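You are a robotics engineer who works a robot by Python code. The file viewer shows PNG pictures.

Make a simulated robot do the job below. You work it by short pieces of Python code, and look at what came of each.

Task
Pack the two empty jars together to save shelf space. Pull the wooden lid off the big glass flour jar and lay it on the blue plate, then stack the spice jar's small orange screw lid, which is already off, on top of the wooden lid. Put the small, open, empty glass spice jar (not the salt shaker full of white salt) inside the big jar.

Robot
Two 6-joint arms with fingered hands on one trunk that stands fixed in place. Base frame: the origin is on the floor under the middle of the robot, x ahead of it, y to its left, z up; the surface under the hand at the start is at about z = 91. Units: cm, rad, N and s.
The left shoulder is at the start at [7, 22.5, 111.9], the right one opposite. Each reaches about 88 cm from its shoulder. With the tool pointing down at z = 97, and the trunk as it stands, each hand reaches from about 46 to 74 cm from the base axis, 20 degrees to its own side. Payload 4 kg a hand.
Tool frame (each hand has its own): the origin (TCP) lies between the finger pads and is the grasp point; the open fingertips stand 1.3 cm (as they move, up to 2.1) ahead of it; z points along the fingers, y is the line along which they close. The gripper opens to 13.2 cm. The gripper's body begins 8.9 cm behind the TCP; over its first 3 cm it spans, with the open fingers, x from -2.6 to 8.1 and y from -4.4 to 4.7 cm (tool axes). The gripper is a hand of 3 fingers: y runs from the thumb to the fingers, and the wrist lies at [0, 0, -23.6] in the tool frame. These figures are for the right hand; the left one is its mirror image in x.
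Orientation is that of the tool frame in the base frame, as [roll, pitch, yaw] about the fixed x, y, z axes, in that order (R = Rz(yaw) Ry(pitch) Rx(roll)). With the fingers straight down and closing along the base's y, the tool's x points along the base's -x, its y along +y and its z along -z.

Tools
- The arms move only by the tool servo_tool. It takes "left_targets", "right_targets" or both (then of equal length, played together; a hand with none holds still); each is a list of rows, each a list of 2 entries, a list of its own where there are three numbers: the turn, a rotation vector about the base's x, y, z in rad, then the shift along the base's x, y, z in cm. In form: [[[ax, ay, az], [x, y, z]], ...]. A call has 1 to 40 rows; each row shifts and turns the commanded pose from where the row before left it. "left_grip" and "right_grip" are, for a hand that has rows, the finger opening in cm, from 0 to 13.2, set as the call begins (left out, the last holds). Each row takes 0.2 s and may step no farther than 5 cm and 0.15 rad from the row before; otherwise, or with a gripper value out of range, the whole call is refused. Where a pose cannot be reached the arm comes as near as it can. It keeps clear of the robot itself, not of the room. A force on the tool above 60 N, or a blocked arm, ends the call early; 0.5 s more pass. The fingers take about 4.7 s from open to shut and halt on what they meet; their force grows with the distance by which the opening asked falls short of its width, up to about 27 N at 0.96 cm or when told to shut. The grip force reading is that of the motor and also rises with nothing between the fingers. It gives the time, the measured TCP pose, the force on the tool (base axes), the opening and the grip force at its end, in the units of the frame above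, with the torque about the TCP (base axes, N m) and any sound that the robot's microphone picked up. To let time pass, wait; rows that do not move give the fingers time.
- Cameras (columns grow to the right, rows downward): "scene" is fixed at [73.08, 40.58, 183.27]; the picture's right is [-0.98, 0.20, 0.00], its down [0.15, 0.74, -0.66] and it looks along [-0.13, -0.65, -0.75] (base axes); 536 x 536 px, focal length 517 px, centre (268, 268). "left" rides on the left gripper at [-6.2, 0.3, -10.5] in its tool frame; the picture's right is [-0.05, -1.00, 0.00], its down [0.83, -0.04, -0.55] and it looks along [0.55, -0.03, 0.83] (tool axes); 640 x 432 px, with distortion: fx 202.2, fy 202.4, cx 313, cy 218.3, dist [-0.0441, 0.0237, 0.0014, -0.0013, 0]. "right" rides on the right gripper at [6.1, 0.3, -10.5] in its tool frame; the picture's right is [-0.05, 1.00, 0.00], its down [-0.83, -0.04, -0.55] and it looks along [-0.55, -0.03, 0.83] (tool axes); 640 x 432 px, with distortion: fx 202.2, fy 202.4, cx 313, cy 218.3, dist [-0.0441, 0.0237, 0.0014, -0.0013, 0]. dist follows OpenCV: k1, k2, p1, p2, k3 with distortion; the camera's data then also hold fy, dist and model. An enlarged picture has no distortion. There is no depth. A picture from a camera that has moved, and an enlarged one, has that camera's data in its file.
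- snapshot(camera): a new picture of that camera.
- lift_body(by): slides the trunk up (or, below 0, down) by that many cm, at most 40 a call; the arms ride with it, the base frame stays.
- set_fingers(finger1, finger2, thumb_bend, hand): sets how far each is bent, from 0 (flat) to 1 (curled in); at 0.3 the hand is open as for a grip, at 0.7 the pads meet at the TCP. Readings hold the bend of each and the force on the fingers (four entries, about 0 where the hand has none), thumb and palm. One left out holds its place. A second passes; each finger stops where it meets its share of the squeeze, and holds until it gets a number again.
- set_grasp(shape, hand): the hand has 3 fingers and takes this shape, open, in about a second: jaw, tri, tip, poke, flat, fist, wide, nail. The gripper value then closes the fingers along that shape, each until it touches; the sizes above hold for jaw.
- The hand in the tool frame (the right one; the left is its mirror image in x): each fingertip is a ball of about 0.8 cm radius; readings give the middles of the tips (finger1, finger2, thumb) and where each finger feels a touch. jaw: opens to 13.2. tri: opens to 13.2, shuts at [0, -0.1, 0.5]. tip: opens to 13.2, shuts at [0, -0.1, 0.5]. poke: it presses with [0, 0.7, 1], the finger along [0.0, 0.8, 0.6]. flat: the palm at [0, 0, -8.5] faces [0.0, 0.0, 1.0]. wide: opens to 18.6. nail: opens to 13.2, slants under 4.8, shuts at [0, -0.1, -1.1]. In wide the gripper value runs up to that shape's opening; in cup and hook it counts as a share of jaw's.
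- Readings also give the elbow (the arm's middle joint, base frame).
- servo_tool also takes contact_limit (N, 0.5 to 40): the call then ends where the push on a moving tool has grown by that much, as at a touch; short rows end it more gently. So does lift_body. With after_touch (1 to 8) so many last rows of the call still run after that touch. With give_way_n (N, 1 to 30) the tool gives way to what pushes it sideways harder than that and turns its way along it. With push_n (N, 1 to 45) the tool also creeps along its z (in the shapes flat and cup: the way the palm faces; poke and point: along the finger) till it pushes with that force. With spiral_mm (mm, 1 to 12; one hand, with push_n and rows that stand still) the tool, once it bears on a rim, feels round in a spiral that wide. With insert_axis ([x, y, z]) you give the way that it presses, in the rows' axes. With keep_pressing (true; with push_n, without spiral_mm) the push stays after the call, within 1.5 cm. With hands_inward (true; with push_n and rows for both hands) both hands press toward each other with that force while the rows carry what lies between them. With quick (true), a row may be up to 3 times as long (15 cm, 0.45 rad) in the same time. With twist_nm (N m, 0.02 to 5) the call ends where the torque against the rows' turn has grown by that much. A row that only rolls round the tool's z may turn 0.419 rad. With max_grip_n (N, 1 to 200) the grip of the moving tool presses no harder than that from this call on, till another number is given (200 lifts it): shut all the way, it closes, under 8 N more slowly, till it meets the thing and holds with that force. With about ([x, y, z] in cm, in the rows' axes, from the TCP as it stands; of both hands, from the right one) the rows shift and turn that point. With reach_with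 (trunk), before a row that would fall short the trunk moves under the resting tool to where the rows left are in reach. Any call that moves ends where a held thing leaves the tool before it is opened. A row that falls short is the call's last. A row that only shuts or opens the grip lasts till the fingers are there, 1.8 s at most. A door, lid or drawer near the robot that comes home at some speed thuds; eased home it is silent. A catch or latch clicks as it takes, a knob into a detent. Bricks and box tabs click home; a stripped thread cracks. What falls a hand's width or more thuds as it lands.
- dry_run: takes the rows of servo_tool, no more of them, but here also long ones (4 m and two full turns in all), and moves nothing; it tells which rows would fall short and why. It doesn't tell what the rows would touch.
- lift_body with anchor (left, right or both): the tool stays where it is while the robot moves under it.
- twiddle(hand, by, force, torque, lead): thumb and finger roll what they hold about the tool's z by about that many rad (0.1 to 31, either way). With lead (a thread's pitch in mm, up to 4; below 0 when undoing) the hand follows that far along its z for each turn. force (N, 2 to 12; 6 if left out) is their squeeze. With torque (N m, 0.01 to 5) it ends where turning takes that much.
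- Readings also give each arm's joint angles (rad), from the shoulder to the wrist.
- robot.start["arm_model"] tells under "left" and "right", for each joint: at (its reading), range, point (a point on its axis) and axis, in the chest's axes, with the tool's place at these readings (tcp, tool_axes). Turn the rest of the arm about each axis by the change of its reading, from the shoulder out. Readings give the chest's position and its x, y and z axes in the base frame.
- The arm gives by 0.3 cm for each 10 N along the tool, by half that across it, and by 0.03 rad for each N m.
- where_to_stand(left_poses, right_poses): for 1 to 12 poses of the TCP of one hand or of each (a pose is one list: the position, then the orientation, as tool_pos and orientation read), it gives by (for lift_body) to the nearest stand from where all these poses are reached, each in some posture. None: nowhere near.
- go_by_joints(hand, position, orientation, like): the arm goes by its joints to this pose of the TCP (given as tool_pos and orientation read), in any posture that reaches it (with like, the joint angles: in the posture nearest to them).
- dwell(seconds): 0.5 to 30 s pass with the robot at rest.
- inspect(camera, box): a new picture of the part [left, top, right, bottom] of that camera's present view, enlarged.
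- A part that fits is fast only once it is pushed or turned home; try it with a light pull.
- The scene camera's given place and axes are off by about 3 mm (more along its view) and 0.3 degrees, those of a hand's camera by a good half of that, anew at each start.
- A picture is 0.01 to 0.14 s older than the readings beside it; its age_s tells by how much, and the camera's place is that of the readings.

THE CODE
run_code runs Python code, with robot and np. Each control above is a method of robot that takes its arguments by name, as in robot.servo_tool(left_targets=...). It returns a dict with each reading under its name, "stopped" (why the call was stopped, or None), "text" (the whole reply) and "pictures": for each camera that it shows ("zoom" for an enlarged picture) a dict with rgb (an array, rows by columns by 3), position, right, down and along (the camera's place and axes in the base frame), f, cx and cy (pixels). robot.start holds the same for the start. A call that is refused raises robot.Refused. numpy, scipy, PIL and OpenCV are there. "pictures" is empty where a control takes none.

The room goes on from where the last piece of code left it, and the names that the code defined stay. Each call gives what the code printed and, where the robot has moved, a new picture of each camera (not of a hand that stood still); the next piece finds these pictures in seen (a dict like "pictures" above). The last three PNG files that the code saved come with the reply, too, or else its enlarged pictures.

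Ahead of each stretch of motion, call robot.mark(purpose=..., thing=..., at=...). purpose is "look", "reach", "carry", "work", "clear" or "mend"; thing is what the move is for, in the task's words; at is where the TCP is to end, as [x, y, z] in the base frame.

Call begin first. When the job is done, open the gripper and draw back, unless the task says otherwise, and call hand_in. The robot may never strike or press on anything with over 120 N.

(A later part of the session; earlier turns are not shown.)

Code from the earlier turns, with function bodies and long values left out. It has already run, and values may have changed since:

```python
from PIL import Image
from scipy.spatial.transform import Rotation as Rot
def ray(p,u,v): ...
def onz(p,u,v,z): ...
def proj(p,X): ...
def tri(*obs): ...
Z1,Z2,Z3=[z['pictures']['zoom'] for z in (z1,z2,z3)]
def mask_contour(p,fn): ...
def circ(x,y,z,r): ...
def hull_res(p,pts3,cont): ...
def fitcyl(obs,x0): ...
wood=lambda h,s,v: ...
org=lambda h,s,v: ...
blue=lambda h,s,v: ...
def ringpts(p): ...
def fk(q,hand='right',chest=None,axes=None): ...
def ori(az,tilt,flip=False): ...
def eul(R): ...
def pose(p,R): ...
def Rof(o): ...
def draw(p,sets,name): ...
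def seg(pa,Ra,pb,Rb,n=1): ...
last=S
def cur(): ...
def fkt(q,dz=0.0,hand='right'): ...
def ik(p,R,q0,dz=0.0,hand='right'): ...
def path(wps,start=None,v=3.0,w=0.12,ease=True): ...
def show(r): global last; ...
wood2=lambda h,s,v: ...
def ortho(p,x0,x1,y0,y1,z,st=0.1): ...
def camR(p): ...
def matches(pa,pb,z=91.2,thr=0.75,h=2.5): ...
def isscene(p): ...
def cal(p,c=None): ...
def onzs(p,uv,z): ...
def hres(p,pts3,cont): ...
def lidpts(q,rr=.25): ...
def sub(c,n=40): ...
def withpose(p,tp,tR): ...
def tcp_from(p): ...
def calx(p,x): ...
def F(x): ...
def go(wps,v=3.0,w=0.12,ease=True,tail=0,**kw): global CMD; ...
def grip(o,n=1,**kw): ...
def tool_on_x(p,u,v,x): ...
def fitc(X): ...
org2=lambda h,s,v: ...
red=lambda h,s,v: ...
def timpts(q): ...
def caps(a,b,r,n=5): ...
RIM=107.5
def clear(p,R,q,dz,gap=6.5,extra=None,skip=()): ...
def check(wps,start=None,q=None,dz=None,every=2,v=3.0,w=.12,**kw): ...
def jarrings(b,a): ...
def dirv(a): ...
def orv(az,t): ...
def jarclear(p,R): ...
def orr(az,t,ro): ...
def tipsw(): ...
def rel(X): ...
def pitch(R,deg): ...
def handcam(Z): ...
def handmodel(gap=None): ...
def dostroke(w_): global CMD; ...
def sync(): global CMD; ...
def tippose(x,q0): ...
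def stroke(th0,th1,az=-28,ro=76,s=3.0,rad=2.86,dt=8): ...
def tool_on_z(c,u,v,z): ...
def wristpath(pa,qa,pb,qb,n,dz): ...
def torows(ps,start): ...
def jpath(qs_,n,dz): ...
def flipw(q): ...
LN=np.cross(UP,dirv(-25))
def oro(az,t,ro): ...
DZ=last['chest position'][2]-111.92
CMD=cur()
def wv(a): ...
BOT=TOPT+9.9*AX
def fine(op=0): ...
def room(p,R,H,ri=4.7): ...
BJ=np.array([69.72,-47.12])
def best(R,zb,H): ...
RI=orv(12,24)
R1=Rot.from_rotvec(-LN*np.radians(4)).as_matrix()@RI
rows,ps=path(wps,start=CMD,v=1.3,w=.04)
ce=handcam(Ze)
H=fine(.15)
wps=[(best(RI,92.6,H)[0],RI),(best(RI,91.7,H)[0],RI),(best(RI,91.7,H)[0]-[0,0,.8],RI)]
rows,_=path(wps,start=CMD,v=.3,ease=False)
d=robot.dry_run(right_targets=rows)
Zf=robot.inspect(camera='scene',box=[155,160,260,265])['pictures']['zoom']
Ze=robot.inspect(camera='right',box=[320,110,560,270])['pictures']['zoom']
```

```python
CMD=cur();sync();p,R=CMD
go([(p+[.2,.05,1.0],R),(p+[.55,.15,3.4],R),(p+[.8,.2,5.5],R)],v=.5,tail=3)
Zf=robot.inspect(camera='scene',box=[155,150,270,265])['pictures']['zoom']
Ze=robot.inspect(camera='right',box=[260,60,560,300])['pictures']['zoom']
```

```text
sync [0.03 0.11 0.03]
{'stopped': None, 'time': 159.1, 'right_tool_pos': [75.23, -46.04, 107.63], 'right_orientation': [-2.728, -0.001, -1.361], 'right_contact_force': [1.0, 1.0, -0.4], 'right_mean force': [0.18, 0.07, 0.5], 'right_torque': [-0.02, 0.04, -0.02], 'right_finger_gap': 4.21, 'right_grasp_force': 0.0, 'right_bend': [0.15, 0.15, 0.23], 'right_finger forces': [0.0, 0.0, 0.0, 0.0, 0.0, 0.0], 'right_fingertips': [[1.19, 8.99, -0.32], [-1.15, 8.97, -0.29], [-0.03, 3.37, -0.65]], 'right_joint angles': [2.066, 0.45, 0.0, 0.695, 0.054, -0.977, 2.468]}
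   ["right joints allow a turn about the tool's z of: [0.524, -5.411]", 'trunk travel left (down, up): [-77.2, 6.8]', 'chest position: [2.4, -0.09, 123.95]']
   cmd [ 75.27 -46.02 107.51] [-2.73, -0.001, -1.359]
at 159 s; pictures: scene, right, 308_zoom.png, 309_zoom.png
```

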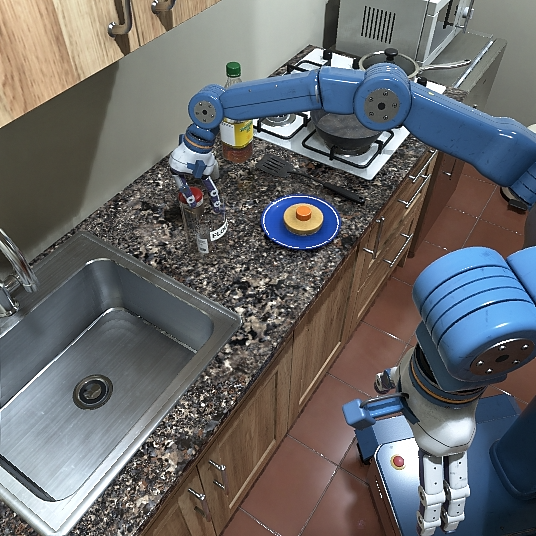

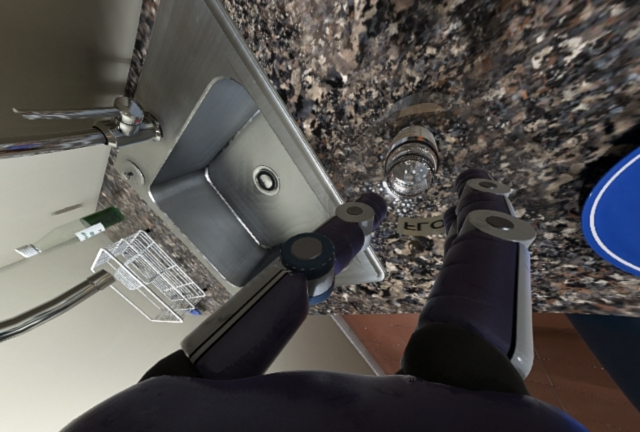

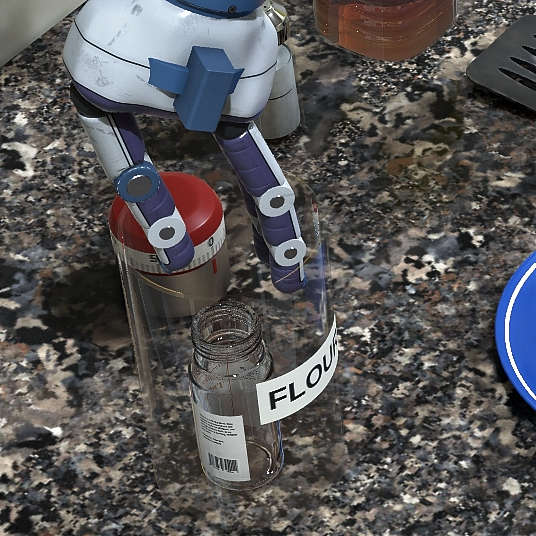

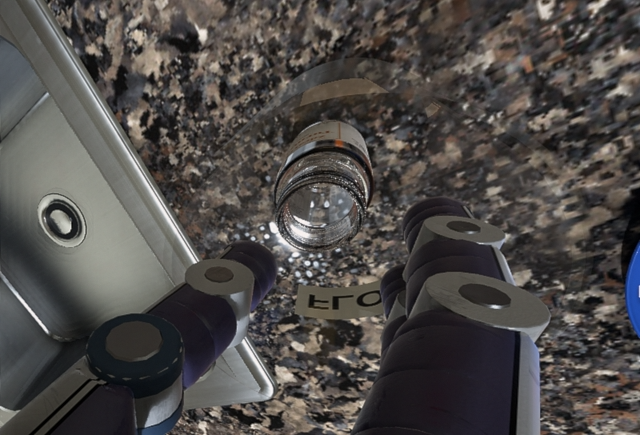

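```python
p,R=CMD;HF=((6.1,-5.4),(7.9,-2.4),(9.0,-.3))
wps=[(p+[-.2,0,5.0],R),(p+[-1.5,.7,7.5],R),(np.array([64.,-36.,118.]),orv(12,18))]
rows,q=check(wps,v=2.2,w=.08,every=2)
d=robot.dry_run(right_targets=rows);print(d['text'],[round(room(p_,R_,handmodel()),1) for p_,R_ in path(wps,start=CMD,v=2.2,w=.08)[1]])
if 'every row' in d['text']:
    robot.mark(purpose='clear',thing='spice jar',at=[64.,-36.,118.])
    r=go(wps,v=2.2,w=.08)
    if not r['stopped']: show(robot.set_grasp(shape='jaw',hand='right'))
    Za=robot.inspect(camera='scene',box=[130,150,270,290])['pictures']['zoom']
    Zb=robot.inspect(camera='scene',box=[225,180,355,310])['pictures']['zoom']
    Image.fromarray(np.hstack([Z1['rgb'],Za['rgb']])).save('a.png');Image.fromarray(np.hstack([Z2['rgb'],Zb['rgb']])).save('b.png')
```

```text
[ 75.27 -46.02 108.02] [ 2.06  0.45  0.    0.67  0.06 -1.    2.47] 0.0 {'big': -3.0}
[ 75.17 -46.02 111.13] [ 2.09  0.44  0.    0.63  0.04 -1.06  2.49] 0.0 {'big': -0.5}
[ 73.87 -45.38 114.93] [ 2.21  0.44  0.    0.73 -0.02 -1.08  2.52] 0.0 {'big': 3.3, 'cab': 4.9}
[ 70.85 -43.07 116.72] [ 2.4   0.45  0.    1.   -0.13 -0.99  2.61] 0.0 {}
[ 67.89 -40.21 117.63] [ 2.54  0.43  0.    1.2  -0.2  -0.95  2.7 ] 0.0 {}
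[ 65.16 -37.29 117.97] [ 2.63  0.4   0.    1.36 -0.25 -0.93  2.79] 0.0 {}
[ 64. -36. 118.] [ 2.67  0.39  0.    1.42 -0.26 -0.92  2.82] 0.0 {}
every row is in reach
right fingertips at the last pose, as now bent (base frame): [[55.8, -39.0, 115.5], [55.3, -36.6, 115.5], [60.6, -36.7, 117.6]] [np.float64(0.8), np.float64(0.8), np.float64(0.8), np.float64(1.9), np.float64(3.3), np.float64(4.3), np.float64(5.5), np.float64(6.8), np.float64(8.3), np.float64(9.9), np.float64(11.4), np.float64(12.2), np.float64(12.5)]
{'stopped': None, 'time': 162.6, 'right_tool_pos': [63.93, -35.89, 118.18], 'right_orientation': [-2.815, 0.001, -1.359], 'right_contact_force': [0.3, 0.5, 0.2], 'right_torque': [-0.01, 0.01, -0.03], 'right_finger_gap': 4.23, 'right_grasp_force': 0.0, 'right_bend': [0.15, 0.15, 0.23], 'right_finger forces': [0.0, 0.1, 0.0, 0.0, 0.0, 0.1], 'right_fingertips': [[1.19, 8.99, -0.32], [-1.15, 8.97, -0.29], [-0.03, 3.37, -0.65]], 'right_joint angles': [2.677, 0.389, 0.0, 1.426, -0.257, -0.911, 2.819]}
   ["right joints allow a turn about the tool's z of: [0.175, -5.76]", 'trunk travel left (down, up): [-77.2, 6.8]', 'chest position: [2.42, -0.09, 123.95]']
   cmd [ 64. -36. 118.] [-2.827, 0.0, -1.361]
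{'stopped': None, 'time': 163.5, 'right_tool_pos': [63.9, -35.9, 118.2], 'right_orientation': [-2.815, 0.001, -1.359], 'right_contact_force': [-0.1, -0.7, -0.9], 'right_torque': [0.02, -0.03, 0.0], 'right_finger_gap': 13.15, 'right_grasp_force': 0.0, 'right_bend': [0.29, 0.29, 0.31], 'right_finger forces': [0.0, 0.0, 0.0, 0.1, 0.0, 0.1], 'right_fingertips': [[1.16, 7.56, 0.46], [-1.17, 7.54, 0.52], [0.02, -7.08, 0.64]], 'right_joint angles': [2.679, 0.391, 0.0, 1.426, -0.257, -0.911, 2.819]}
   ['trunk travel left (down, up): [-77.2, 6.8]', 'chest position: [2.4, -0.09, 123.95]']
at 164 s; pictures: scene, right, a.png, b.png
```

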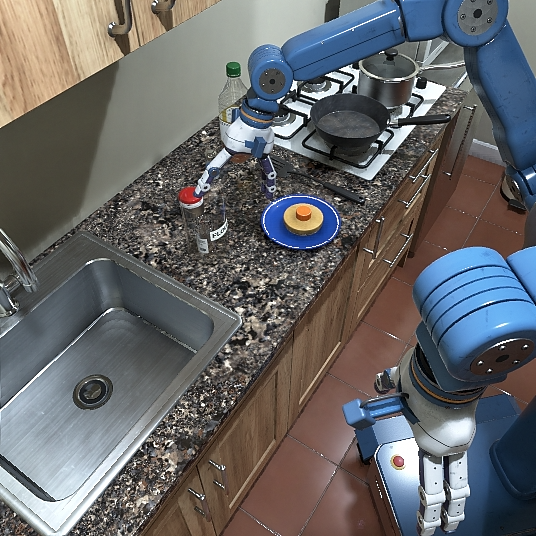

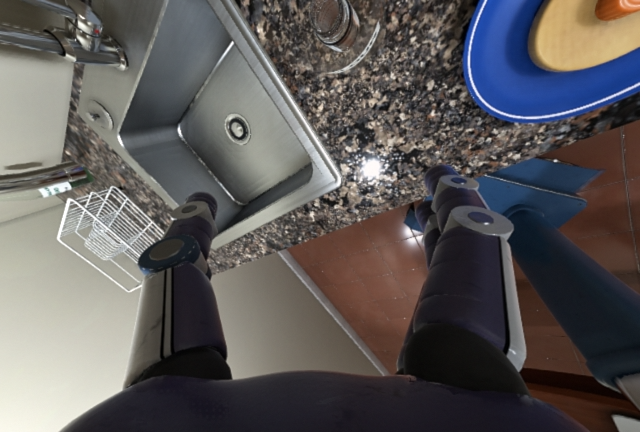

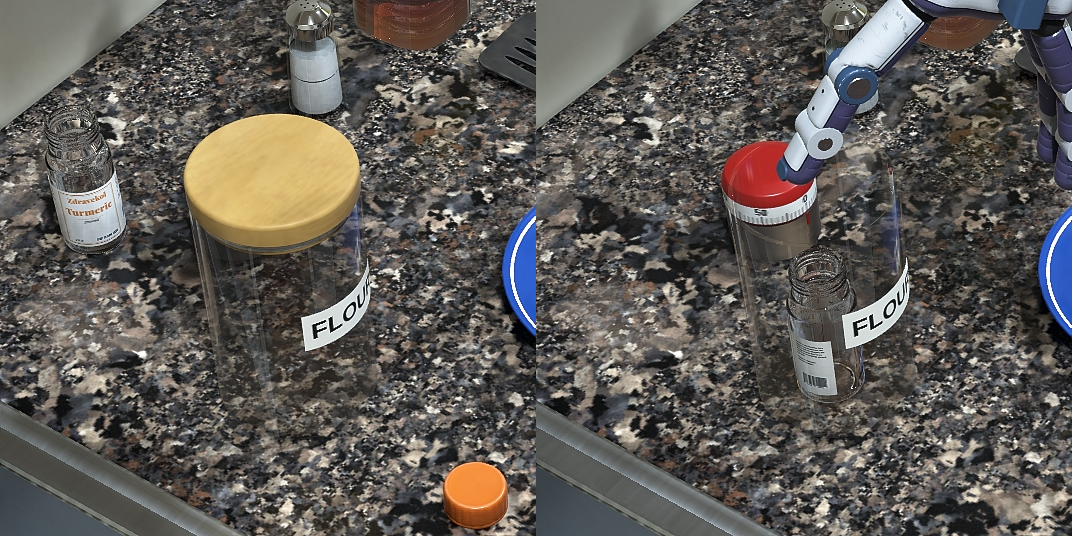

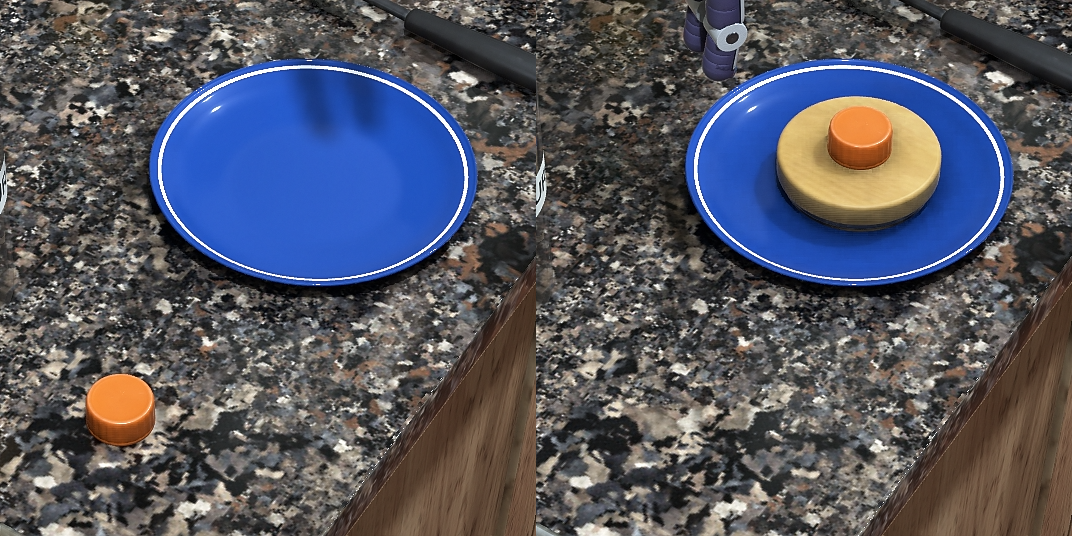

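Request:
hand_in()

```text
Handed in.
```

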